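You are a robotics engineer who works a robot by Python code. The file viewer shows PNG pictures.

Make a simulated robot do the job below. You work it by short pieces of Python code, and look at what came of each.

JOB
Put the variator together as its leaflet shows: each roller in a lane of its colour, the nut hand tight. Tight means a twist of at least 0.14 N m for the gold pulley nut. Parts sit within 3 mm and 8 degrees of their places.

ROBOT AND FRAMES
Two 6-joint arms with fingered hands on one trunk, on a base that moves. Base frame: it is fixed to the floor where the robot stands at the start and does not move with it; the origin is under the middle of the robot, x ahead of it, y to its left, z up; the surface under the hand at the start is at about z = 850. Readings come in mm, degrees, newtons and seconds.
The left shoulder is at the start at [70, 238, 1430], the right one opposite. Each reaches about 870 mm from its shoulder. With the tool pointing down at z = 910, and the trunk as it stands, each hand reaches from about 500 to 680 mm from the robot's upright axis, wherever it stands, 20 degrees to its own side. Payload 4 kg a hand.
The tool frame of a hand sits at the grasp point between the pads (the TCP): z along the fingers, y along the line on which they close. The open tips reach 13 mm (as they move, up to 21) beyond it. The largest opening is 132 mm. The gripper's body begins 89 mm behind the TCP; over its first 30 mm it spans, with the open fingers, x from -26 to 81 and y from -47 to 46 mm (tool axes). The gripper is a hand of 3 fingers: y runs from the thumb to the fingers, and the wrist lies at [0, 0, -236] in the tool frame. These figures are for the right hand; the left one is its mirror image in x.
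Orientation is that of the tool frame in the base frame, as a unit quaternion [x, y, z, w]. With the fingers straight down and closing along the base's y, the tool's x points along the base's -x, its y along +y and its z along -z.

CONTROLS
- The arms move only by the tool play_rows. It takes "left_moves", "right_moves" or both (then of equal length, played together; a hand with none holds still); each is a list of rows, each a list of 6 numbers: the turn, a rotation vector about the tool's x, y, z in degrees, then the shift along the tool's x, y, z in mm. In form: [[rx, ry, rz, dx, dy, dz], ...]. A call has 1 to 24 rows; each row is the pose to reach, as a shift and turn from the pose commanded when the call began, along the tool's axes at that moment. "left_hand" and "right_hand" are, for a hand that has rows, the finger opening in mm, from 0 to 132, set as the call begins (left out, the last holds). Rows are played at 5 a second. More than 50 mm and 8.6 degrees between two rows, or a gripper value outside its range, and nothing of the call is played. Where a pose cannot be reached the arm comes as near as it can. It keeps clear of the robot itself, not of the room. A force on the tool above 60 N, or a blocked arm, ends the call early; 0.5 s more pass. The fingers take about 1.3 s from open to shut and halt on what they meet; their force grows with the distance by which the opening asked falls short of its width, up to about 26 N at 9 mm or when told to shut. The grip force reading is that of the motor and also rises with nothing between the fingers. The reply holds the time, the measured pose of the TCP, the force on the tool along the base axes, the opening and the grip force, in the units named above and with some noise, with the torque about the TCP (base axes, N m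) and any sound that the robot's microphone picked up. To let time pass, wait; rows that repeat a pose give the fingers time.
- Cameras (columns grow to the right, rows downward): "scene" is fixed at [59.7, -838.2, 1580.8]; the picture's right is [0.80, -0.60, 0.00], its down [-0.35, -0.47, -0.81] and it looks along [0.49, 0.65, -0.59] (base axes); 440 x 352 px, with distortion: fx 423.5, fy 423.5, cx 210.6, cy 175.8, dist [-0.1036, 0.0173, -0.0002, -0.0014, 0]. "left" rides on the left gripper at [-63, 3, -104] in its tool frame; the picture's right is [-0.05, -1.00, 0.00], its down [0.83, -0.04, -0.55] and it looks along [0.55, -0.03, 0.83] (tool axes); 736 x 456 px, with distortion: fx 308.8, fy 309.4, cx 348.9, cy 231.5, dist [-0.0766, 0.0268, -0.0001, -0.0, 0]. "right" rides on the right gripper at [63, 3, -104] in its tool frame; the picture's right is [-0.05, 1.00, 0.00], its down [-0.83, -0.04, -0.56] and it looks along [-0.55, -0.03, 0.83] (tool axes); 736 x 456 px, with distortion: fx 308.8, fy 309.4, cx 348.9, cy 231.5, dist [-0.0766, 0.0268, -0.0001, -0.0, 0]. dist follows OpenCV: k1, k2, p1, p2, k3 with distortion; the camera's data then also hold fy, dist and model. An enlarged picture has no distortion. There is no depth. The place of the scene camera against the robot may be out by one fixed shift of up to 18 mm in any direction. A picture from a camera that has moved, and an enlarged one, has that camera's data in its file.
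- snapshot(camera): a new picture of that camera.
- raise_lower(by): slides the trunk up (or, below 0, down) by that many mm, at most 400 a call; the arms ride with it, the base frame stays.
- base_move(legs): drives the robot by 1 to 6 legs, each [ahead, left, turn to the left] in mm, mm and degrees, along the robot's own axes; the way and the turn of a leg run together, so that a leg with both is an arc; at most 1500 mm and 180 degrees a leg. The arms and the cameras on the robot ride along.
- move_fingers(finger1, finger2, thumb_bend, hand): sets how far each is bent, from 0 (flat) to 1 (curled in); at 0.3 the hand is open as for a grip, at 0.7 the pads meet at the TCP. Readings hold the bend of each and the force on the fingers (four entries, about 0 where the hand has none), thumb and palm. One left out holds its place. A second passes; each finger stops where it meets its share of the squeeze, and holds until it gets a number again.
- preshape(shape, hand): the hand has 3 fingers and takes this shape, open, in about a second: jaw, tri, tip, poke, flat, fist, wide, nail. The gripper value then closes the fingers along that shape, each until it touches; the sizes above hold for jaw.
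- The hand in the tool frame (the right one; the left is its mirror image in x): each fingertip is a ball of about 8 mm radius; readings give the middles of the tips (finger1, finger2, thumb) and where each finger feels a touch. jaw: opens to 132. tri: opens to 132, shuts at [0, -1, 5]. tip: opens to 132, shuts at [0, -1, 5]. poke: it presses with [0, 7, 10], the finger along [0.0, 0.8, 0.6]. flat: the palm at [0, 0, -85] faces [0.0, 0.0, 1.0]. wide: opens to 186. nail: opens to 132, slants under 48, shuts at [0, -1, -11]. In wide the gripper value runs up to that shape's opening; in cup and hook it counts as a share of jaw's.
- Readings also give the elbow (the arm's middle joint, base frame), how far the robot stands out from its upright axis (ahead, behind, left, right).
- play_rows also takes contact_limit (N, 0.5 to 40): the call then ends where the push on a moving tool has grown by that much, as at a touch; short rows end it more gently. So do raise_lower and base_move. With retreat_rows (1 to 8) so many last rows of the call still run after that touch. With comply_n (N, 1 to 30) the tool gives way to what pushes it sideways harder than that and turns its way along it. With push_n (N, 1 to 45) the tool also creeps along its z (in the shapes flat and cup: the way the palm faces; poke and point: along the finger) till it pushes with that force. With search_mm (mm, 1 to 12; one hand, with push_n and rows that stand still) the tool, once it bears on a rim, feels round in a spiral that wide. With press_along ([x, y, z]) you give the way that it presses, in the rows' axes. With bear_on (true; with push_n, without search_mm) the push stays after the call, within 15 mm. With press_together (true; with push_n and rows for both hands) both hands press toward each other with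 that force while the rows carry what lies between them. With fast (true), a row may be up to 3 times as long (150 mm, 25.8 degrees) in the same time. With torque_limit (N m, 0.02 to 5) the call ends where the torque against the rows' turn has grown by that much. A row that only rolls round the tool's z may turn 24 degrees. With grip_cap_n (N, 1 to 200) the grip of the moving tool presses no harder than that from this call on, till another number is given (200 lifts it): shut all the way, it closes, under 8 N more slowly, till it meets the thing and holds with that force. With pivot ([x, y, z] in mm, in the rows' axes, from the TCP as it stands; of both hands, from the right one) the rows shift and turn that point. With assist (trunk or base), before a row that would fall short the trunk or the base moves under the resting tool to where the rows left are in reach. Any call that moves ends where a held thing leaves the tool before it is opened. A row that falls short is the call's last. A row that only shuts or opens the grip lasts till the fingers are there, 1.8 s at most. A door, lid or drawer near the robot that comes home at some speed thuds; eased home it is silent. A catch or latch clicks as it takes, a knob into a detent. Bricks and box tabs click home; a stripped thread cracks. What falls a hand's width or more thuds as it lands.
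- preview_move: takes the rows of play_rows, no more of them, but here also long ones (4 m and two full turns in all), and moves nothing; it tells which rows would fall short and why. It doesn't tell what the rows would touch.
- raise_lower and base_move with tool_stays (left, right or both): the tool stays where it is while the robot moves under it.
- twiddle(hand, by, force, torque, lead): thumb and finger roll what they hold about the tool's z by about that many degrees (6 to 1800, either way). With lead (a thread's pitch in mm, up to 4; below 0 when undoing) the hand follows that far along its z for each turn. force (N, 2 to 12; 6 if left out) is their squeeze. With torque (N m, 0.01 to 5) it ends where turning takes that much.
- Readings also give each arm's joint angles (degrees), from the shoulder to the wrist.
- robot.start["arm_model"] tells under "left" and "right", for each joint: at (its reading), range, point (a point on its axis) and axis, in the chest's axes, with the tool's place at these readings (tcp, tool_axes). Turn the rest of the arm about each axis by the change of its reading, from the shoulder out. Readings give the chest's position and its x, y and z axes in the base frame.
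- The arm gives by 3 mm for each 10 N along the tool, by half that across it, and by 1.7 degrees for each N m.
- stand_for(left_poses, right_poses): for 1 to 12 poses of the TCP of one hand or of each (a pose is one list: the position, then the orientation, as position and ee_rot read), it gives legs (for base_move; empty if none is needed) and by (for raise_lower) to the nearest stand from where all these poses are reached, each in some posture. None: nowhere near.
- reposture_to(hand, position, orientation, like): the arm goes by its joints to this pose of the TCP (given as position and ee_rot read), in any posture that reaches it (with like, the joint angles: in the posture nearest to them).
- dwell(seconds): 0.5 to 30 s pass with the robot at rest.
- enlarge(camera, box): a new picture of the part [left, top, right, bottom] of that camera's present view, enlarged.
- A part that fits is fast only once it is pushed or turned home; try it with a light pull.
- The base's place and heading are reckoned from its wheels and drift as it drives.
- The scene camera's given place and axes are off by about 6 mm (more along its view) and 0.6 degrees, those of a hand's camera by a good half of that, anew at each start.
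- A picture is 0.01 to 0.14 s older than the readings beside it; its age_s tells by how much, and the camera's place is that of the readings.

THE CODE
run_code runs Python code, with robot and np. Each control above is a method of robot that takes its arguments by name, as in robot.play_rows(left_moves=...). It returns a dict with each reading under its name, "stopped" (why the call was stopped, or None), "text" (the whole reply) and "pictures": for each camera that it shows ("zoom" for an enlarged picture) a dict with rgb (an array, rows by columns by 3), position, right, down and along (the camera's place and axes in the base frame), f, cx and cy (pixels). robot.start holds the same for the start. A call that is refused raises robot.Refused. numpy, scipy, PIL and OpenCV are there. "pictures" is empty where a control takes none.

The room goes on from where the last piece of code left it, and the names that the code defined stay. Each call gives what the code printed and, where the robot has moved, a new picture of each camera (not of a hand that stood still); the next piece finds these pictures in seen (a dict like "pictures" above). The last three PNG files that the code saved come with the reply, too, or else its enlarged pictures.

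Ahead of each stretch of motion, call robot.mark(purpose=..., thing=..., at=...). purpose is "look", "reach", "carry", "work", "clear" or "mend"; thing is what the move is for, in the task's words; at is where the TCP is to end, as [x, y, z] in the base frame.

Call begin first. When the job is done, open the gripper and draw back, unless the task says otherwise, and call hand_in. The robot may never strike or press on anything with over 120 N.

Request:
begin()

```text
The code runs in /workdir/runs/start0.
time_s: 0.0
left_position: [236.3, 298.5, 985.3]
left_ee_rot: [0.0, 1.0, -0.001, -0.001]
left_ft_force: [-0.6, -0.8, -0.1]
left_torque: [0.0, 0.02, -0.02]
left_width: 131.8
left_gripper_force: 0.0
left_shape: jaw
left_bend: [0.3, 0.3, 0.3]
left_finger forces: [0.0, 0.0, 0.0, 0.1, 0.1, 0.0]
left_fingertips: [[-11.9, 74.5, 4.8], [11.7, 73.3, 4.3], [-0.6, -75.5, 3.4]]
left_joint angles: [-34.8, 38.1, 0.0, 140.8, 30.7, -98.0, 118.9]
left_elbow: [-49.1, 434.8, 1205.6]
right_position: [619.0, -36.9, 985.4]
right_ee_rot: [0.0, 1.0, -0.001, -0.001]
right_ft_force: [0.7, 0.0, -0.3]
right_torque: [0.04, 0.02, 0.02]
right_width: 131.7
right_gripper_force: 0.0
right_shape: jaw
right_bend: [0.3, 0.3, 0.3]
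right_finger forces: [0.1, 0.1, 0.1, 0.0, 0.0, 0.0]
right_fingertips: [[12.5, 74.0, 5.3], [-10.9, 74.2, 5.1], [0.5, -74.7, 3.7]]
right_joint angles: [48.4, -20.1, 0.0, 40.0, -13.2, -90.2, -74.7]
right_elbow: [310.5, -127.8, 1253.9]
trunk travel left (down, up): [-875.0, 65.0]
robot x, y, heading: [-1.0, 4.1, -0.1]
stands out: [665.0, 266.0, 514.0, 306.0]
chest position: [4.0, 1.4, 1429.6]
chest axes: [[1.0, 0.0, -0.0019], [0.0, 1.0, -0.0011], [0.0019, 0.0011, 1.0]]
at 0 s; pictures: scene, right, left
```

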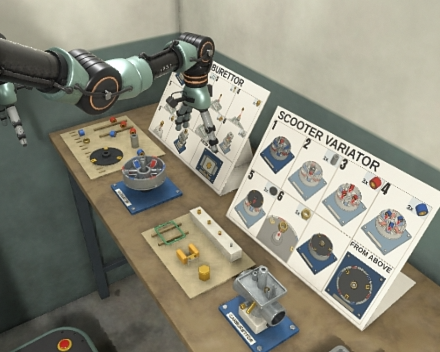

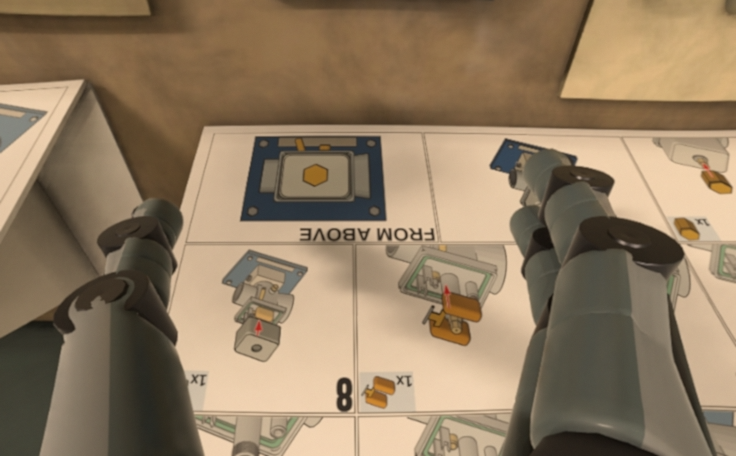

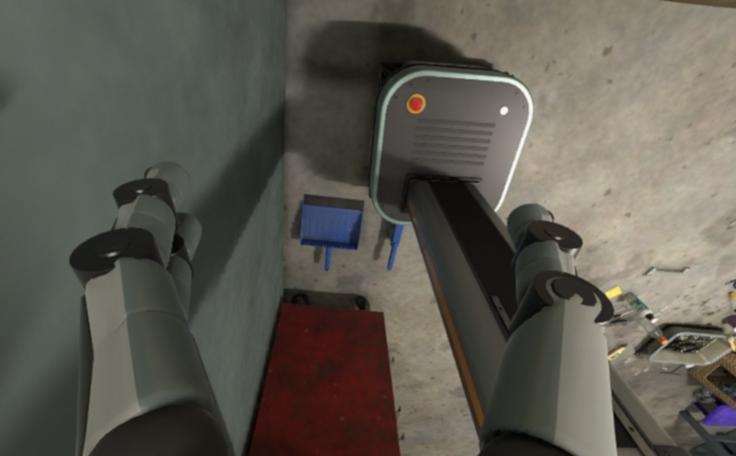

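```python
from PIL import Image
import os
def save(im,name):
    Image.fromarray(im).save(name)
r=robot.enlarge(camera="scene",box=[225,100,345,220]); print(r['text']); save(r['pictures']['zoom']['rgb'],'a.png')
r=robot.enlarge(camera="scene",box=[325,150,440,265]); save(r['pictures']['zoom']['rgb'],'b.png')
r=robot.enlarge(camera="scene",box=[55,105,185,220]); save(r['pictures']['zoom']['rgb'],'c.png')
print(r['pictures']['zoom']['rgb'].shape, os.getcwd())
print(robot.start.keys())
print(robot.start['arm_model'])
```

```text
2.88 times; it has an f, cx and cy of its own
(351, 440, 3) /workdir/runs/start0
dict_keys(['stopped', 'text', 'time_s', 'left_position', 'left_ee_rot', 'left_ft_force', 'left_torque', 'left_width', 'left_gripper_force', 'left_shape', 'left_bend', 'left_finger forces', 'left_fingertips', 'left_joint angles', 'left_elbow', 'right_position', 'right_ee_rot', 'right_ft_force', 'right_torque', 'right_width', 'right_gripper_force', 'right_shape', 'right_bend', 'right_finger forces', 'right_fingertips', 'right_joint angles', 'right_elbow', 'trunk travel left (down, up)', 'robot x, y, heading', 'stands out', 'chest position', 'chest axes', 'pictures', 'arm_model'])
{'left': {'at': [-34.83, 38.11, 0.0, 140.77, 30.73, -97.95, 118.86], 'range': [[-66.0, 170.0], [-23.0, 147.0], [0.0, 0.0], [2.0, 144.0], [-164.0, 164.0], [-115.0, 115.0], [-172.0, 172.0]], 'point': [[67.2, 166.3, 0.8], [67.2, 236.1, 0.8], [24.1, 295.5, -61.3], [-51.8, 434.1, -223.3], [46.3, 397.6, -234.6], [232.2, 295.0, -204.5], [232.4, 295.1, -259.5]], 'axis': [[0.0, -1.0, -0.0011], [0.822, 0.0006, -0.5695], [0.0, 0.0, 0.0], [-0.3515, -0.7863, -0.5082], [-0.867, 0.4782, -0.1403], [-0.4827, -0.8758, -0.0025], [-0.0029, -0.0013, 1.0]], 'slides': [False, False, False, False, False, False, False],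 'tcp': [232.9, 295.3, -440.8], 'tool_axes': [[-1.0, 0.0, -0.0029], [0.0, 1.0, 0.0013], [0.0029, 0.0013, -1.0]]}, 'right': {'at': [48.43, -20.1, 0.0, 39.99, -13.17, -90.15, -74.71], 'range': [[-66.0, 170.0], [-23.0, 147.0], [0.0, 0.0], [2.0, 144.0], [-164.0, 164.0], [-115.0, 115.0], [-172.0, 172.0]], 'point': [[67.2, -169.5, 0.4], [67.2, -239.3, 0.3], [134.9, -206.2, -59.4], [312.6, -128.9, -176.4], [408.4, -95.7, -205.0], [615.3, -39.2, -203.8], [615.4, -39.2, -258.8]], 'axis': [[0.0, -1.0, -0.0011], [-0.6621, 0.0008, -0.7495], [0.0, 0.0, 0.0], [0.2575, -0.9389, -0.2285], [0.9647, 0.2633, 0.0055], [0.2633, -0.9647, -0.0007], [0.0026, 0.0014, -1.0]], 'slides': [False, False, False, False, False, False, False], 'tcp': [615.9, -38.9, -440.2], 'tool_axes': [[-1.0, 0.0004, -0.0026], [0.0004, 1.0, 0.0014], [0.0026, 0.0014, -1.0]]}}
at 0 s; pictures: a.png, b.png, c.png
```

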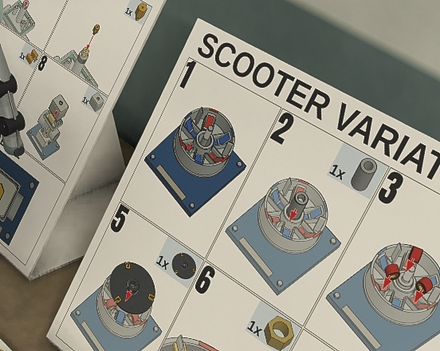

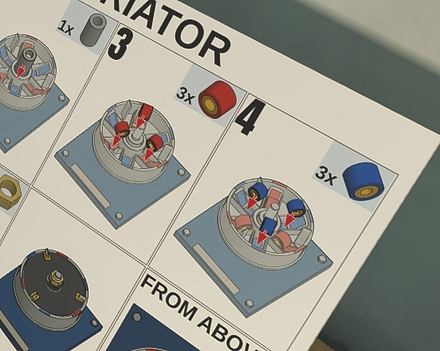

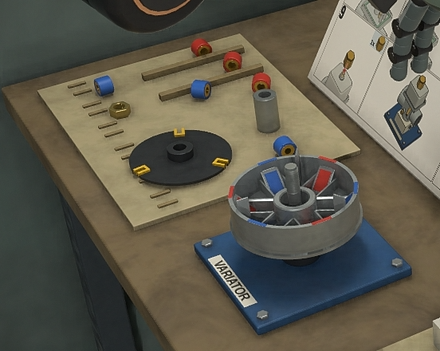

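```python
def zoom(cam,box,name=None,scale=2):
    r=robot.enlarge(camera=cam,box=box); p=r['pictures']['zoom']
    if name:
        im=Image.fromarray(p['rgb']); im=im.resize((im.width*scale,im.height*scale),Image.LANCZOS); im.save(name)
    return p
zoom('scene',[228,175,322,250],'a.png')
zoom('scene',[285,222,385,322],'b.png')
zoom('scene',[265,125,340,190],'c.png')
```

```text
at 0 s; pictures: a.png, b.png, c.png
```

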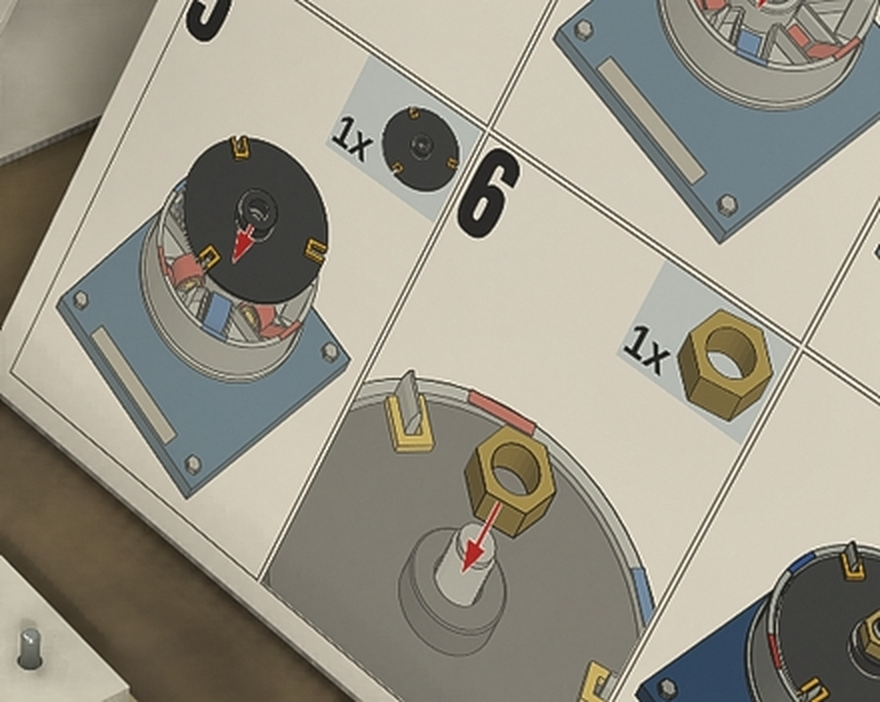

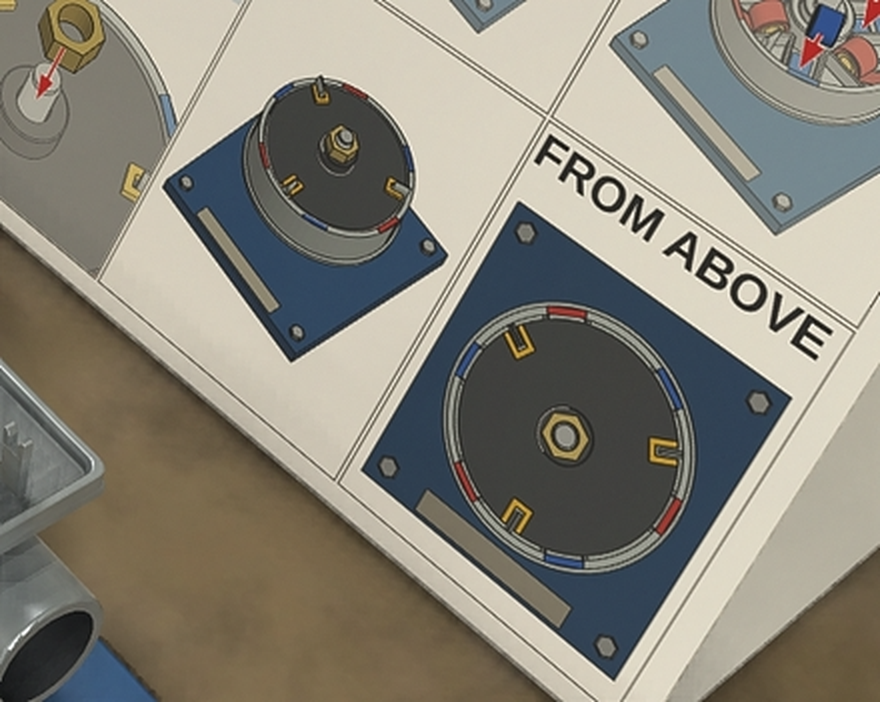

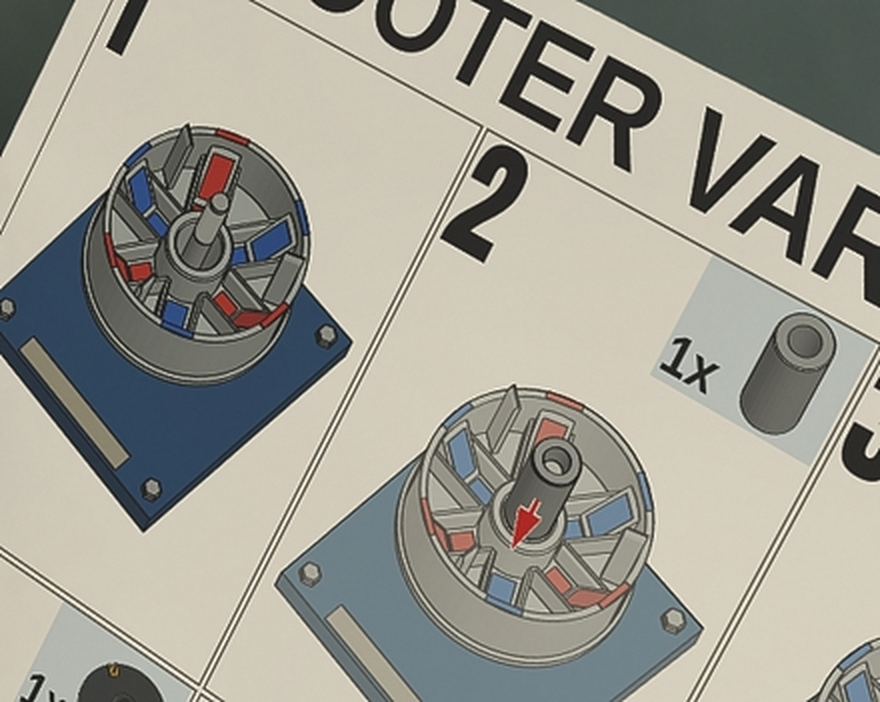

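```python
zA=zoom('scene',[72,110,145,168],'a.png')
zB=zoom('scene',[105,146,180,206],'b.png')
zC=zoom('scene',[65,130,138,188],'c.png')
for z in (zA,zB,zC): print({k:v for k,v in z.items() if k!='rgb'}, z['rgb'].shape)
print({k:v for k,v in robot.start['pictures']['scene'].items() if k!='rgb'})
print({k:v for k,v in robot.start['pictures']['right'].items() if k!='rgb'})
```

```text
{'position': array([  59.7, -838.2, 1580.8]), 'right': array([ 0.7996, -0.6006,  0.    ]), 'down': array([-0.3526, -0.4694, -0.8095]), 'along': array([ 0.4862,  0.6473, -0.5871]), 'f': 2497.7, 'cx': 827.4, 'cy': 395.0, 'age_s': 0.098} (351, 440, 3)
{'position': array([  59.7, -838.2, 1580.8]), 'right': array([ 0.7996, -0.6006,  0.    ]), 'down': array([-0.3526, -0.4694, -0.8095]), 'along': array([ 0.4862,  0.6473, -0.5871]), 'f': 2458.8, 'cx': 617.3, 'cy': 174.0, 'age_s': 0.098} (351, 440, 3)
{'position': array([  59.7, -838.2, 1580.8]), 'right': array([ 0.7996, -0.6006,  0.    ]), 'down': array([-0.3526, -0.4694, -0.8095]), 'along': array([ 0.4862,  0.6473, -0.5871]), 'f': 2497.7, 'cx': 869.0, 'cy': 275.6, 'age_s': 0.098} (351, 440, 3)
{'position': array([  59.7, -838.2, 1580.8]), 'right': array([ 0.7996, -0.6006,  0.    ]), 'down': array([-0.3526, -0.4694, -0.8095]), 'along': array([ 0.4862,  0.6473, -0.5871]), 'f': 423.5, 'cx': 210.6, 'cy': 175.8, 'fy': 423.5, 'dist': array([-0.1036,  0.0173, -0.0002, -0.0014,  0.    ]), 'model': 'radial', 'age_s': 0.098}
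{'position': array([ 556.6,  -33.8, 1090.3]), 'right': array([5.060e-02, 9.987e-01, 4.000e-04]), 'down': array([ 0.8319, -0.0425,  0.5532]), 'along': array([ 0.5525, -0.0277, -0.833 ]), 'f': 308.8, 'cx': 348.9, 'cy': 231.5, 'fy': 309.4, 'dist': array([-0.0766,  0.0268, -0.0001, -0.    ,  0.    ]), 'model': 'radial', 'age_s': 0.024}
at 0 s; pictures: a.png, b.png, c.png
```

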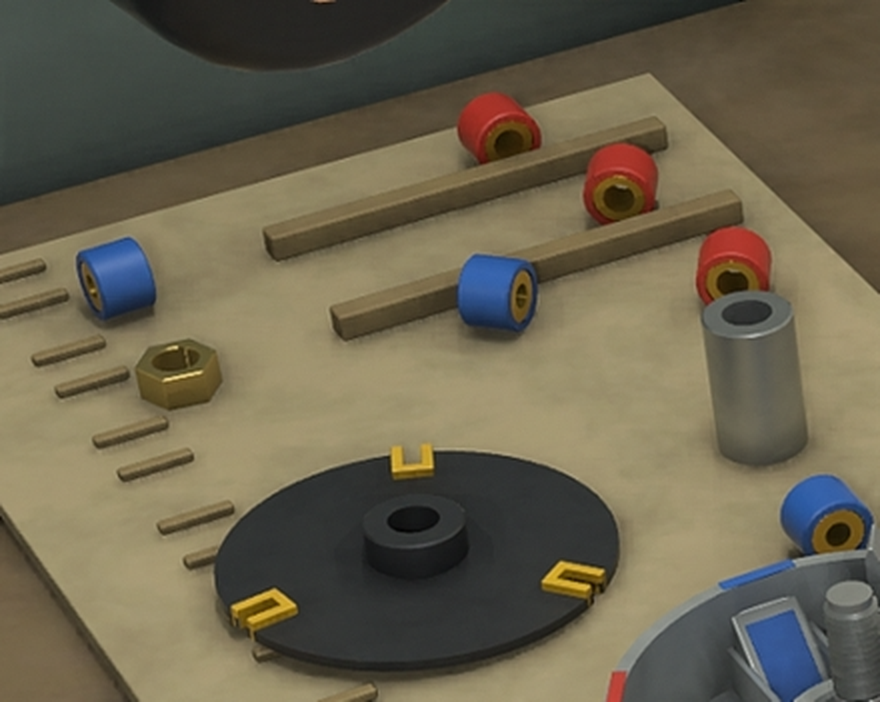

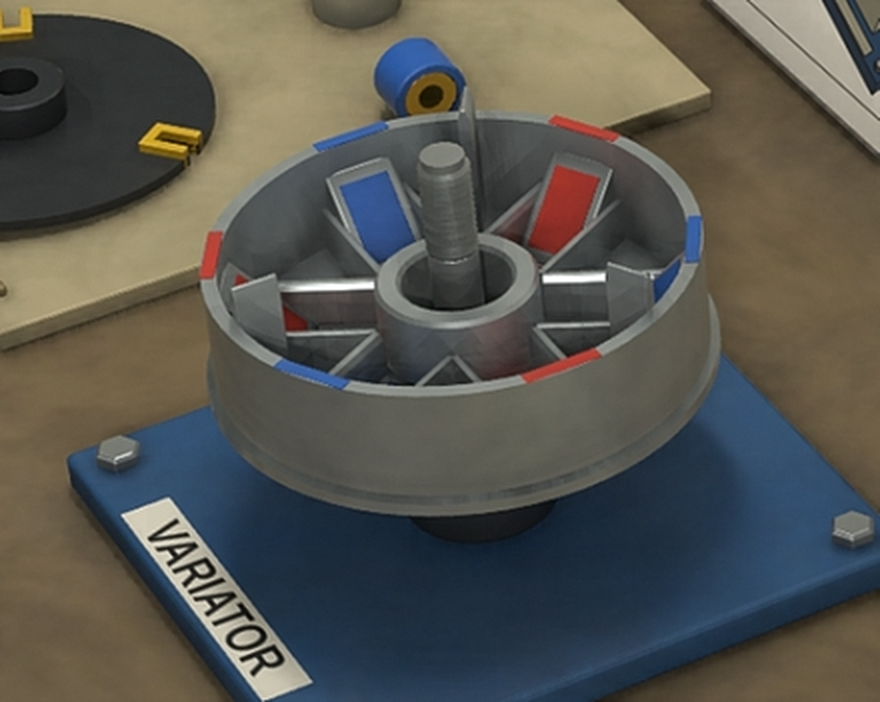

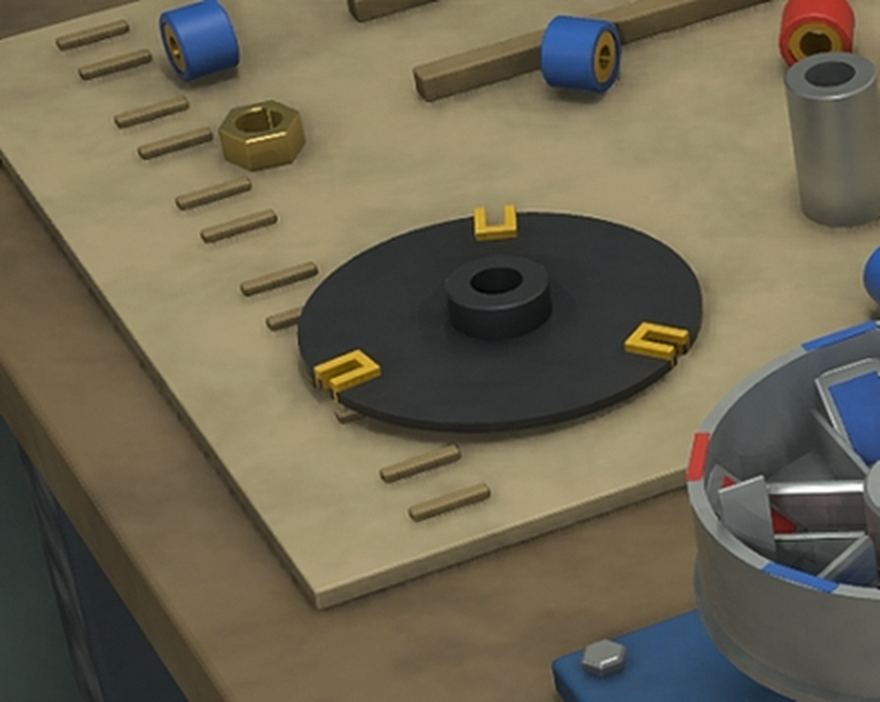

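```python
import cv2
from scipy.spatial.transform import Rotation as Rot
np.set_printoptions(precision=1,suppress=True,linewidth=160)
def ray(p,u,v):
    if 'dist' in p and p['dist'] is not None:
        K=np.array([[p['f'],0,p['cx']],[0,p.get('fy',p['f']),p['cy']],[0,0,1.]])
        x,y=cv2.undistortPointsIter(np.array([[[u,v]]],float),K,np.array(p['dist'],float),None,None,(3,50,1e-9))[0,0]
    else:
        x,y=(u-p['cx'])/p['f'],(v-p['cy'])/p['f']
    d=x*np.array(p['right'])+y*np.array(p['down'])+np.array(p['along'])
    return np.array(p['position'],float),d/np.linalg.norm(d)
def onz(p,u,v,z):
    o,d=ray(p,u,v); return o+d*(z-o[2])/d[2]
def proj(p,P):
    P=np.atleast_2d(np.array(P,float))-p['position']
    x=P@p['right']/(P@p['along']); y=P@p['down']/(P@p['along'])
    if 'dist' in p and p['dist'] is not None:
        k1,k2,p1,p2,k3=p['dist']; r2=x*x+y*y; s=1+k1*r2+k2*r2**2+k3*r2**3
        x,y=x*s+2*p1*x*y+p2*(r2+2*x*x), y*s+p1*(r2+2*y*y)+2*p2*x*y
    return np.stack([p['f']*x+p['cx'],p.get('fy',p['f'])*y+p['cy']],-1)
def tri(rays):
    A=np.zeros((3,3));b=np.zeros(3)
    for o,d in rays:
        M=np.eye(3)-np.outer(d,d);A+=M;b+=M@o
    P=np.linalg.solve(A,b)
    return P,[float(np.linalg.norm(np.cross(P-o,d))) for o,d in rays]
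def s2(u,v,s=2): return ((u+.5)/s-.5,(v+.5)/s-.5)
for n,(u,v,z) in dict(red1=(499,128,862),red2=(621,184,862),red3=(734,266,862),blue1=(117,278,862),blue2=(497,293,862),blue3=(827,515,862),nut=(179,375,858),sleeve_b=(762,438,854),sleeve_t=(747,313,894),plate=(416,558,862),matc=(650,75,854)).items():
    print(n,onz(zA,*s2(u,v),z))
for n,(u,v,z) in dict(post=(482,510,860),top=(442,155,940),hub=(457,277,912),bl=(118,452,865),br=(853,525,865),matc=(710,92,854)).items():
    print(n,onz(zB,*s2(u,v),z))
S=robot.start['pictures']['scene']
for n,(u,v,z) in dict(t1=(47,135,850),t2=(160,325,850),l1=(148,130,850),l2=(221,194,850),l3=(226,216,850)).items(): print(n,onz(S,u,v,z))
Image.fromarray(S['rgb']).resize((1320,1056),Image.LANCZOS).save('a.png')
```

```text
red1 [580.9 433.2 862. ]
red2 [594.2 380.3 862. ]
red3 [597.6 317.6 862. ]
blue1 [453.5 417.3 862. ]
blue2 [536.4 344.4 862. ]
blue3 [554.  185.8 862. ]
nut [448.  363.1 858. ]
sleeve_b [564.5 242.2 854. ]
sleeve_t [564.3 241.6 894. ]
plate [457.7 232.2 862. ]
matc [639.4 450.5 854. ]
post [473.3  12.  860. ]
top [488.   41.9 940. ]
hub [483.8  32.7 912. ]
bl [411.8  78.7 865. ]
br [537.7 -51.6 865. ]
matc [618.9 143.4 854. ]
t1 [357.8 498.  850. ]
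t2 [ 279.4 -377.7  850. ]
l1 [653.8 314.  850. ]
l2 [ 636.3 -118.6  850. ]
l3 [ 590. -199.  850.]
at 0 s; pictures: a.png
```

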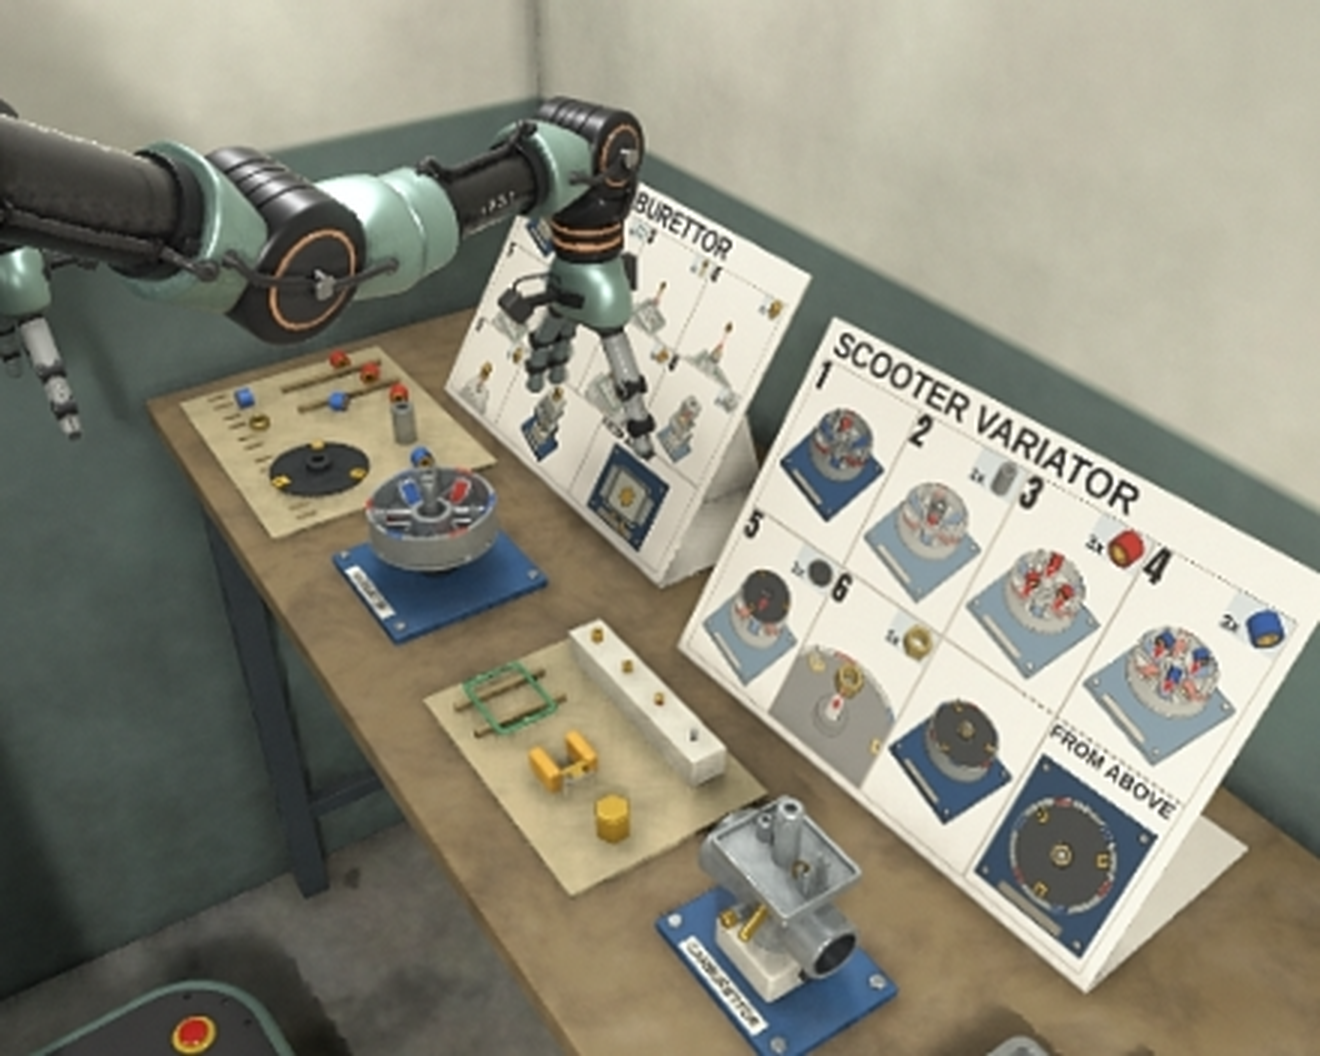

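```python
L0=robot.start['pictures']['left'];R0=robot.start['pictures']['right']
print('wall',[onz(L0,u,v,0) for u,v in [(287,10),(285,150),(283,290)]])
print('leaflet corner',onz(R0,204,126,850),onz(R0,730,130,850),'mat',onz(R0,560,98,853),onz(R0,150,14,853), 'leaf2',onz(R0,84,80,850))
print(tri([ray(R0,560,98),ray(zB,*s2(710,92))]))
zoom('scene',[318,172,392,231],'a.png')
zoom('scene',[358,195,432,254],'b.png')
zD=zoom('scene',[180,150,254,215],'c.png')
```

```text
wall [array([343.8, 484. ,   0. ]), array([-85.5, 511.9,   0. ]), array([-789.7,  565.5,    0. ])]
leaflet corner [ 612.2 -149.2  850. ] [634.3 268.  850. ] mat [603.6 120.5 853. ] [ 538.  -162.4  853. ] leaf2 [ 573.2 -229.   850. ]
(array([596.5, 101.3, 884.2]), [1.4268789182736956, 1.426878918273439])
at 0 s; pictures: a.png, b.png, c.png
```

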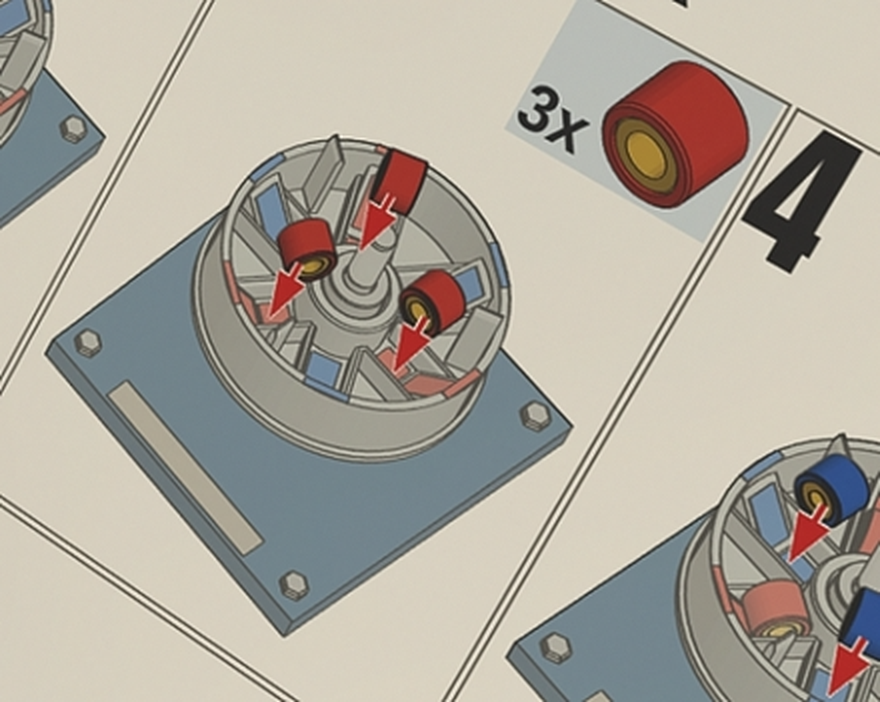

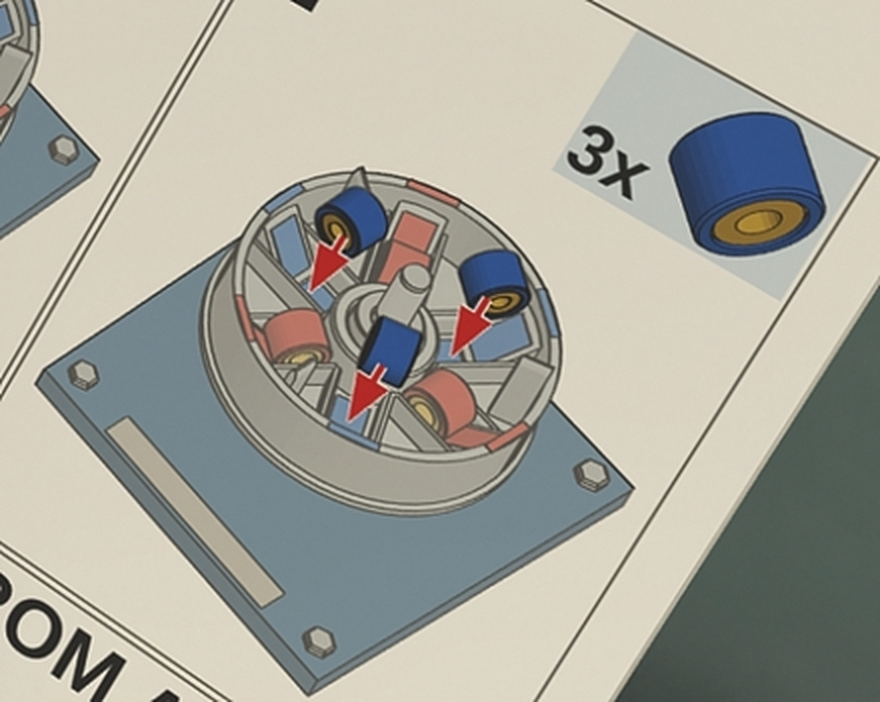

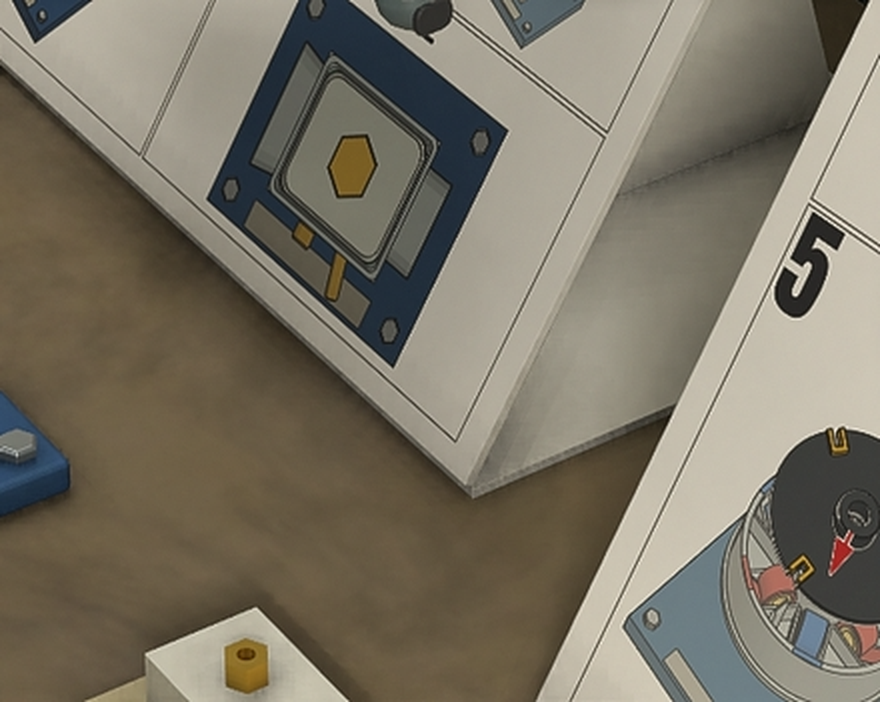

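```python
from scipy.optimize import least_squares
AM=robot.start['arm_model']
ST=dict(robot.start)
def fk(hand,q,chest=None):
    m=AM[hand]; T=np.eye(4); pts=[]
    for i in range(7):
        p=np.array(m['point'][i]); a=np.array(m['axis'][i])
        pts.append(T[:3,:3]@p+T[:3,3])
        if np.linalg.norm(a)<.5: continue
        Ri=Rot.from_rotvec(a/np.linalg.norm(a)*np.radians(q[i]-m['at'][i])).as_matrix()
        Ti=np.eye(4);Ti[:3,:3]=Ri;Ti[:3,3]=p-Ri@p; T=T@Ti
    tcp=T[:3,:3]@np.array(m['tcp'])+T[:3,3]; Rt=T[:3,:3]@np.array(m['tool_axes']).T
    c=np.array(ST['chest position']) if chest is None else np.array(chest); C=np.array(ST['chest axes']).T
    return C@tcp+c, C@Rt, [C@p+c for p in pts]
def ik(hand,P,Rm,q0=None,chest=None):
    q0=np.array(ST[hand+'_joint angles'] if q0 is None else q0,float); idx=[0,1,3,4,5,6]
    def f(x):
        q=q0.copy();q[idx]=x; p,Rr,_=fk(hand,q,chest)
        return np.r_[p-P,Rot.from_matrix(Rr@Rm.T).as_rotvec()*300]
    s=least_squares(f,q0[idx]); q=q0.copy();q[idx]=s.x
    return q,np.linalg.norm(s.fun),fk(hand,q,chest)[2]
def Rdown(yaw):
    # yaw: turn about base z from the start orientation (tool x=-X, y=+Y)
    return Rot.from_euler('z',yaw,degrees=True).as_matrix()@np.diag([-1.,1,-1])
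print(fk('left',ST['left_joint angles'])[0],fk('right',ST['right_joint angles'])[0])
q=ST['left_joint angles']
for P in [(236,298,985),(300,280,985),(400,260,985),(545,215,985),(545,215,885),(560,405,862),(433,390,862),(437,205,862),(455,-12,930),(455,-12,1020)]:
    q,e,pts=ik('left',np.array(P,float),Rdown(0),q); print(P,q,round(e,1),'elbow',pts[3])
zE=zoom('scene',[160,100,234,159],'a.png')
zF=zoom('scene',[0,95,74,154],'b.png')
for h,z in (('right',zE),('left',zF)):
    Rm=Rot.from_quat(ST[h+'_ee_rot']).as_matrix(); tips=np.array(ST[h+'_fingertips'])@Rm.T+ST[h+'_position']
    print(h,tips,(proj(z,tips)+.5)*2-.5)
```

```text
[236.2 296.3 988.3] [618.7 -38.2 988. ]
(236, 298, 985) [-35.1  38.5   0.  140.2  30.9 -97.2 118.8] 0.0 elbow [ -48.4  436.8 1207.4]
(300, 280, 985) [ -18.8   18.9    0.   132.2   19.3 -111.2  103.5] 0.0 elbow [   1.9  341.5 1133.4]
(400, 260, 985) [   0.3    6.1    0.   115.5    6.8 -115.7   92.9] 0.0 elbow [ 103.   271.6 1111.6]
(545, 215, 985) [  25.4   -3.3    0.    82.3   -3.1 -107.7   90.5] 0.0 elbow [ 235.5  219.1 1153.9]
(545, 215, 885) [ 24.2  -2.7   0.   66.   -2.5 -90.2  91.1] 0.0 elbow [ 229.6  222.4 1150.3]
(560, 405, 862) [ 33.8  17.    0.   42.7  14.4 -78.   77.3] 0.0 elbow [ 266.5  331.2 1192. ]
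(433, 390, 862) [  3.6  23.3   0.   83.6  23.3 -87.7  87.5] 0.0 elbow [ 119.8  364.3 1138.2]
(437, 205, 862) [  3.5  -5.2   0.   89.2  -5.2 -92.7  90.1] 0.0 elbow [ 120.6  208.2 1113.3]
(455, -12, 930) [  9.7 -37.6   0.   79.2 -36.9 -91.   96.6] 0.0 elbow [ 143.4   42.1 1184.6]
(455, -12, 1020) [  10.5  -46.     0.    90.7  -46.1 -101.    89.5] 0.0 elbow [ 141.3    6.9 1216.7]
right [[ 606.5   37.1  980. ]
 [ 629.9   37.3  980.1]
 [ 618.5 -111.6  981.9]] [[227.4 405. ]
 [308.9 374.3]
 [649.5 657.1]]
left [[248.2 373.  980.3]
 [224.6 371.8 980.9]
 [236.9 223.  982. ]] [[197.7 364.6]
 [103.9 391.6]
 [334.4 619.5]]
at 0 s; pictures: a.png, b.png
```

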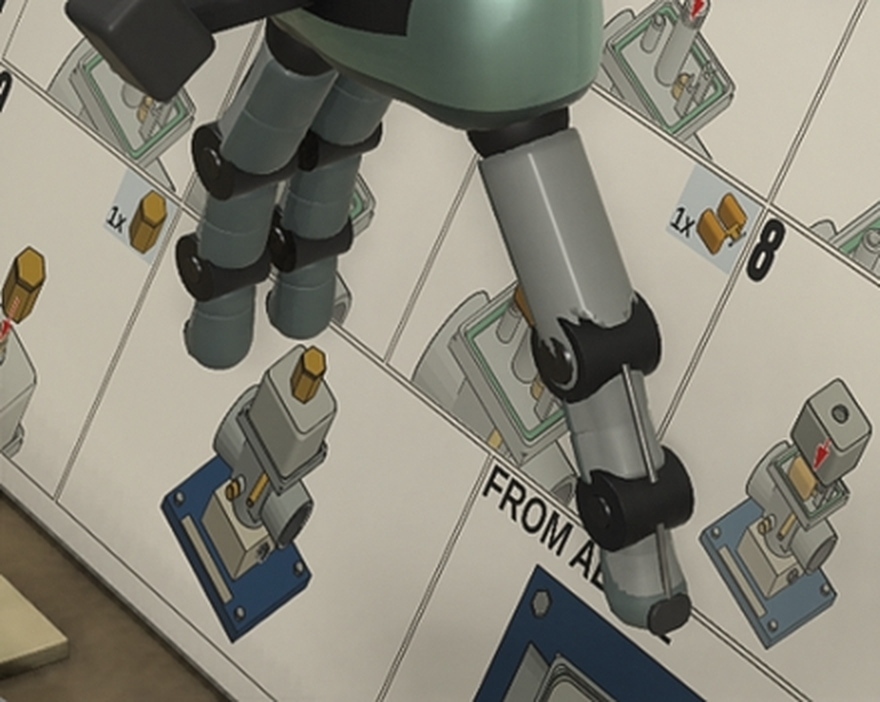

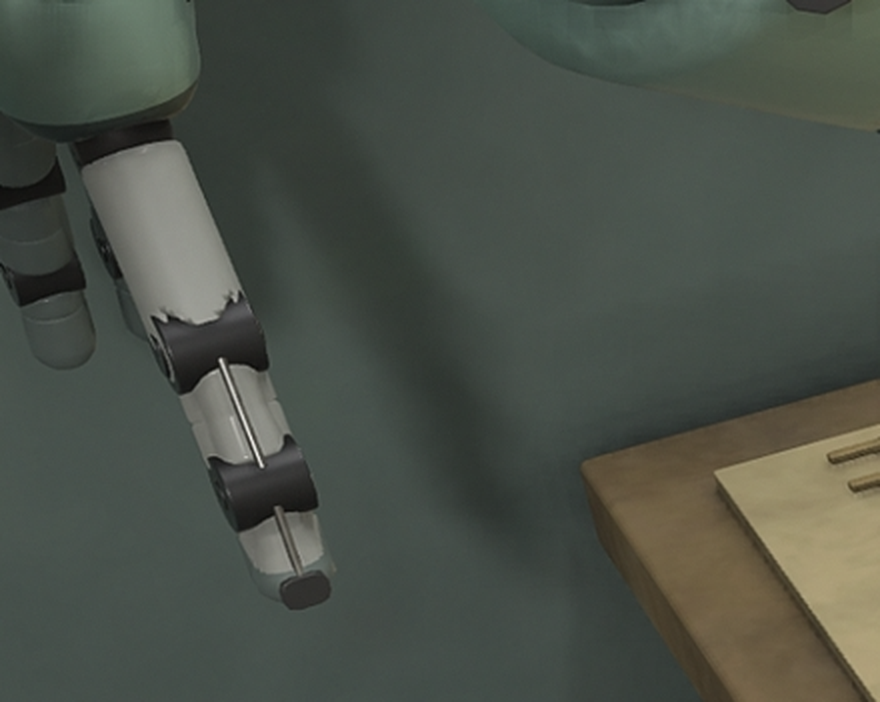

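```python
zR1=zoom('right',[520,0,700,112],'a.png',1)
zR2=zoom('right',[140,80,320,192],'b.png',1)
zR3=zoom('right',[20,0,520,120],'c.png',1)
print(zR1['rgb'].shape,zR3['rgb'].shape, zR1['f'],zR3['f'])
```

```text
(454, 736, 3) (454, 736, 3) 1156.5 430.6
at 0 s; pictures: a.png, b.png, c.png
```

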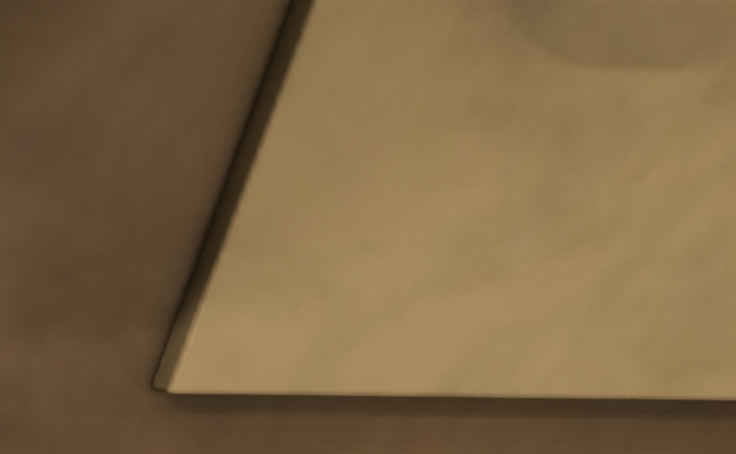

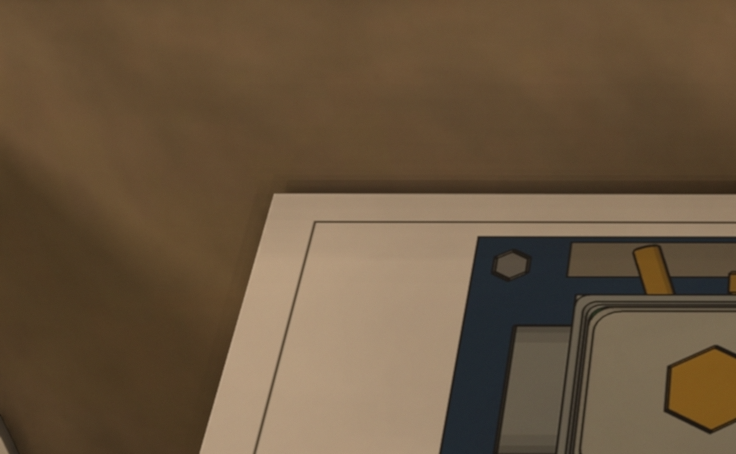

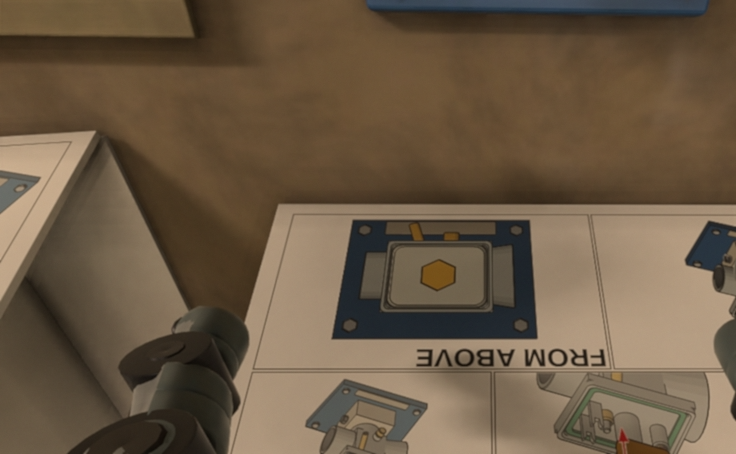

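```python
def adj(p,x):
    q=dict(p); Rm=Rot.from_rotvec(np.radians(x[3:6])).as_matrix()
    q['position']=np.array(p['position'])+x[:3]
    for k in ('right','down','along'): q[k]=Rm@np.array(p[k])
    return q
tipsR=np.array([[606.8,37.3,980.3],[630.6,37.3,980.3],[618.8,-111.8,981.8]]); tipsL=np.array([[224.5,372.3,980.5],[236.5,223.2,981.8]])
obs=[(zE,tipsR[0],(219,337)),(zE,tipsR[1],(301,307)),(zE,tipsR[2],(643,595)),(zF,tipsL[0],(61,335)),(zF,tipsL[1],(289,568))]
pairs=[((zB,s2(710,90)),(zR1,(168,392))),((zD,s2(458,441)),(zR2,(314,222))),((zD,s2(394,366)),(zR2,(478,237))),((zD,s2(207,198)),(zR3,(532,220))),((zD,s2(507,130)),(zR3,(332,339))),((zD,s2(607,133)),(zR3,(254,369))),((zD,s2(145,158)),(zR3,(591,215)))]
def res(x):
    r=[]
    for z,P,uv in obs: r+=list((proj(adj(z,x),P)[0]-s2(*uv))/1.5)
    for (z,uv),(zr,uv2) in pairs:
        P,e=tri([ray(adj(z,x),*uv),ray(zr,*uv2)]); r.append(e[0]*2/1.5)
    r+=list(x[:3]/12)+list(x[3:]/0.5)
    return np.array(r)
s=least_squares(res,np.zeros(6)); XS=s.x; print(np.round(XS,2).tolist(), res(XS))
for (z,uv),(zr,uv2) in pairs: print(tri([ray(adj(z,XS),*uv),ray(zr,*uv2)]))
for n,(u,v,z) in dict(red1=(499,128,862),red2=(621,184,862),red3=(734,266,862),blue1=(117,278,862),blue2=(497,293,862),blue3=(827,515,862),nut=(179,375,858),sleeve_b=(762,438,854),sleeve_t=(747,313,894),plate=(416,558,862),matc=(650,75,854)).items():
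    print(n,onz(adj(zA,XS),*s2(u,v),z))
for n,(u,v,z) in dict(post=(482,510,860),top=(442,155,940),hub=(457,277,912),bl=(118,452,865),br=(853,525,865),matc=(710,92,854)).items():
    print(n,onz(adj(zB,XS),*s2(u,v),z))
print('base',[onz(L0,u,v,280) for u,v in [(372,190),(385,75),(530,100),(450,66),(510,195)]])
print('table',[onz(adj(S,XS),u,v,850) for u,v in [(49,133.5),(185,352),(150,104)]])
```

```text
[18.81, 8.79, -15.61, -0.2, 0.66, 0.29] [-0.4  0.1  0.7 -0.3  1.3 -0.2  0.4  0.5  0.2 -0.3  1.8  0.4  0.4  1.1  0.6  0.1  1.7  1.6  0.7 -1.3 -0.4  1.3  0.6]
(array([603.3, 117.1, 856.7]), [1.3227323062737848, 1.3227323062736716])
(array([ 614.5, -135.5,  866.5]), [0.31979761802198786, 0.3197976180220055])
(array([ 618. , -104.6,  869.2]), [0.27946297559464967, 0.2794629755944547])
(array([624.2, -13.1, 866. ]), [0.8265302613459209, 0.8265302613456456])
(array([ 652.5, -106.3,  927.9]), [0.4144401405805384, 0.41444014058061357])
(array([ 658.1, -137.3,  941.3]), [0.041381410249152636, 0.04138141024927339])
(array([625. ,  18.2, 861.1]), [1.2519968460794282, 1.2519968460795734])
red1 [567.1 397.  862. ]
red2 [580.1 346.1 862. ]
red3 [583.9 285.9 862. ]
blue1 [445.  383.6 862. ]
blue2 [525.1 312.4 862. ]
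blue3 [543.1 159.8 862. ]
nut [440.1 331.7 858. ]
sleeve_b [552.8 214.3 854. ]
sleeve_t [552.2 211.7 894. ]
plate [450.3 205.5 862. ]
matc [623.  413.2 854. ]
post [466.8  -6.7 860. ]
top [479.9  18.8 940. ]
hub [476.3  11.2 912. ]
bl [407.1  58.  865. ]
br [529.  -68.6 865. ]
matc [605.6 118.7 854. ]
base [array([-94. , 211.5, 280. ]), array([212. , 208.1, 280. ]), array([ 180.5, -165.6,  280. ]), array([241.7,  55.8, 280. ]), array([ -86.4, -202.7,  280. ])]
table [array([361.3, 468.7, 850. ]), array([ 288.5, -459.7,  850. ]), array([739.2, 445. , 850. ])]
at 0 s; pictures: none, as the robot has not moved
```

```python
def margins(hand,poses,bx,by,hd,dz,verbose=False):
    Rz=Rot.from_euler('z',hd,degrees=True).as_matrix(); rng=np.array(AM[hand]['range']); out=[]
    for P,yaw in poses:
        Pl=Rz.T@(np.array(P,float)-[bx,by,dz]); 
        q,e,pts=ik(hand,Pl,Rdown(yaw-hd),[20,0,0,75,0,-95,90 if hand=='left' else -90])
        m=min(q[1]-rng[1,0], q[3]-15, rng[3,1]-q[3], q[5]-rng[5,0])-(100 if e>1 else 0)
        out.append(m)
        if verbose: print(P,yaw,q,round(e,1),'elbow',Rz@pts[3]+[bx,by,dz])
    return np.array(out)
poses=[((567,397,858),0),((445,384,858),0),((445,384,960),0),((440,332,858),0),((450,205,960),0),((468,-40,915),0),((468,-35,1000),0),((440,-5,1000),0),((468,-5,1020),0)]
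best=[]
for bx in (0,30,60):
  for by in (-100,-130,-160,-190):
    for hd in (0,):
      for dz in (-60,-30,0,30):
        best.append((margins('left',poses,bx,by,hd,dz).min(),bx,by,hd,dz))
best.sort(reverse=True); print(best[:12])
margins('left',poses+[((468,-5,950),90),((468,-5,950),-60)],*best[0][1:],verbose=True)
g=lambda P,y:list(map(float,P))+list(Rot.from_matrix(Rdown(y)).as_quat())
print(robot.stand_for(left_poses=[g(P,y) for P,y in poses]))
```

```text
[(np.float64(-6.39374835806651), 60, -160, 0, 0), (np.float64(-8.161159536147565), 0, -130, 0, -60), (np.float64(-8.885804087154657), 60, -160, 0, -30), (np.float64(-10.174253503078958), 60, -190, 0, -30), (np.float64(-10.239047477585984), 60, -130, 0, 30), (np.float64(-10.721300318797397), 30, -130, 0, -30), (np.float64(-11.23920791870409), 0, -100, 0, -30), (np.float64(-11.320361848312423), 60, -160, 0, -60), (np.float64(-11.514462376307748), 30, -160, 0, -60), (np.float64(-12.895173622435102), 30, -130, 0, -60), (np.float64(-13.10425351758547), 0, -100, 0, -60), (np.float64(-13.277477957071476), 60, -130, 0, 0)]
(567, 397, 858) 0 [ 40.4  30.7   0.   20.9  24.9 -67.6  58.9] 0.0 elbow [ 332.6  241.1 1239.6]
(445, 384, 858) 0 [ -0.8  42.8   0.   71.   44.6 -75.4  76.8] 0.0 elbow [ 157.9  295.1 1194.4]
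(445, 384, 960) 0 [-65.  121.2   0.   88.6 123.8 -25.8  87.2] 0.0 elbow [ 294.2  351.6 1473. ]
(440, 332, 858) 0 [ -5.   39.6   0.   81.   40.5 -78.1  84.2] 0.0 elbow [ 139.6  281.8 1181.4]
(450, 205, 960) 0 [  -4.8   31.7    0.   109.6   32.4 -101.9  100.4] 0.0 elbow [ 138.5  245.9 1155.8]
(468, -40, 915) 0 [ -1.8 -23.7   0.  100.5 -23.9 -97.8  85.8] 0.0 elbow [ 151.8  -51.2 1135.8]
(468, -35, 1000) 0 [   1.   -29.4    0.   112.2  -31.5 -110.2   78.6] 0.0 elbow [ 166.1  -79.8 1151.4]
(440, -5, 1000) 0 [  -3.5  -25.3    0.   119.1  -27.5 -112.7   77. ] 0.0 elbow [ 143.5  -59.4 1139. ]
(468, -5, 1020) 0 [   3.2  -23.2    0.   116.   -26.2 -116.9   78.8] 0.0 elbow [ 177.6  -48.9 1137.7]
(468, -5, 950) 90 [  -0.7  -19.     0.   107.6  -19.8 -106.   174.1] 0.0 elbow [ 157.6  -26.8 1126.7]
(468, -5, 950) -60 [  -0.7  -19.     0.   107.6  -19.8 -106.    24.1] 0.0 elbow [ 157.6  -26.8 1126.7]
{'stopped': None, 'text': 'legs: None\nby: None', 'legs': None, 'by': None, 'pictures': {}}
at 0 s; pictures: scene
```

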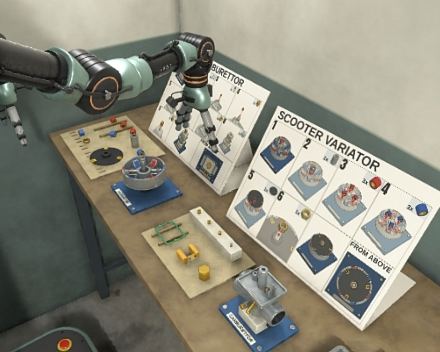

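```python
def ikb(hand,P,Rm,q0):
    rng=np.array(AM[hand]['range'],float); idx=[0,1,3,4,5,6]; q0=np.array(q0,float)
    lo=np.array([-66,-60,2,-90,-150,-400.]);hi=np.array([120,85,160,90,-10,400.])
    def f(x):
        q=q0.copy();q[idx]=x; p,Rr,_=fk(hand,q)
        return np.r_[p-P,Rot.from_matrix(Rr@Rm.T).as_rotvec()*300]
    s=least_squares(f,np.clip(q0[idx],lo+1,hi-1),bounds=(lo,hi),xtol=1e-4,ftol=1e-4); q=q0.copy();q[idx]=s.x
    return q,np.linalg.norm(s.fun),fk(hand,q)[2]
def margins(hand,poses,bx,by,hd,dz,verbose=False):
    Rz=Rot.from_euler('z',hd,degrees=True).as_matrix(); rng=np.array(AM[hand]['range']); out=[]
    for P,yaw in poses:
        Pl=Rz.T@(np.array(P,float)-[bx,by,dz]); 
        q,e,pts=ikb(hand,Pl,Rdown(yaw-hd),[15,10,0,80,10,-90,(90+yaw-hd) if hand=='left' else -90+yaw-hd])
        el=Rz@pts[3]+[bx,by,dz]
        m=min(q[1]-rng[1,0], (q[3]-20)/2, rng[3,1]-q[3], q[5]-rng[5,0],(400-el[1])/5)-(e if e>1 else 0)
        out.append(m)
        if verbose: print(P,yaw,q,round(e,1),'elbow',el,round(m,1))
    return np.array(out)
poses=[((567,397,858),0),((445,384,858),0),((445,384,940),0),((468,-40,915),0),((468,-35,1000),0),((435,-5,1000),0),((468,-5,1020),0)]
from scipy.optimize import minimize
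import time
t=time.time()
for hd in (0,-10,-20,-30,-40):
    s=minimize(lambda x:-margins('left',poses,x[0],x[1],hd,min(x[2],55)).min()+max(0,x[2]-55),[20,-150-hd*3*-1,20],method='Nelder-Mead',options=dict(maxfev=60,initial_simplex=np.array([20,-150-hd*4,10])+np.array([[0,0,0],[40,0,0],[0,40,0],[0,0,40]])))
    print(hd,s.x,-s.fun,time.time()-t)
```

```text
0 [  94.2 -190.1   15.4] -2.095429475899806 21.629316329956055
-10 [  77.1 -142.1   55. ] 3.610300397189164 44.309975385665894
-20 [  26.4 -110.3   54. ] 1.5770083001507373 62.27030563354492
-30 [-69.1 -16.8  42.7] -6.473863106088709 77.65611290931702
-40 [-114.8   65.3   54.8] -10.325655669844547 98.81357216835022
at 0 s; pictures: none, as the robot has not moved
```

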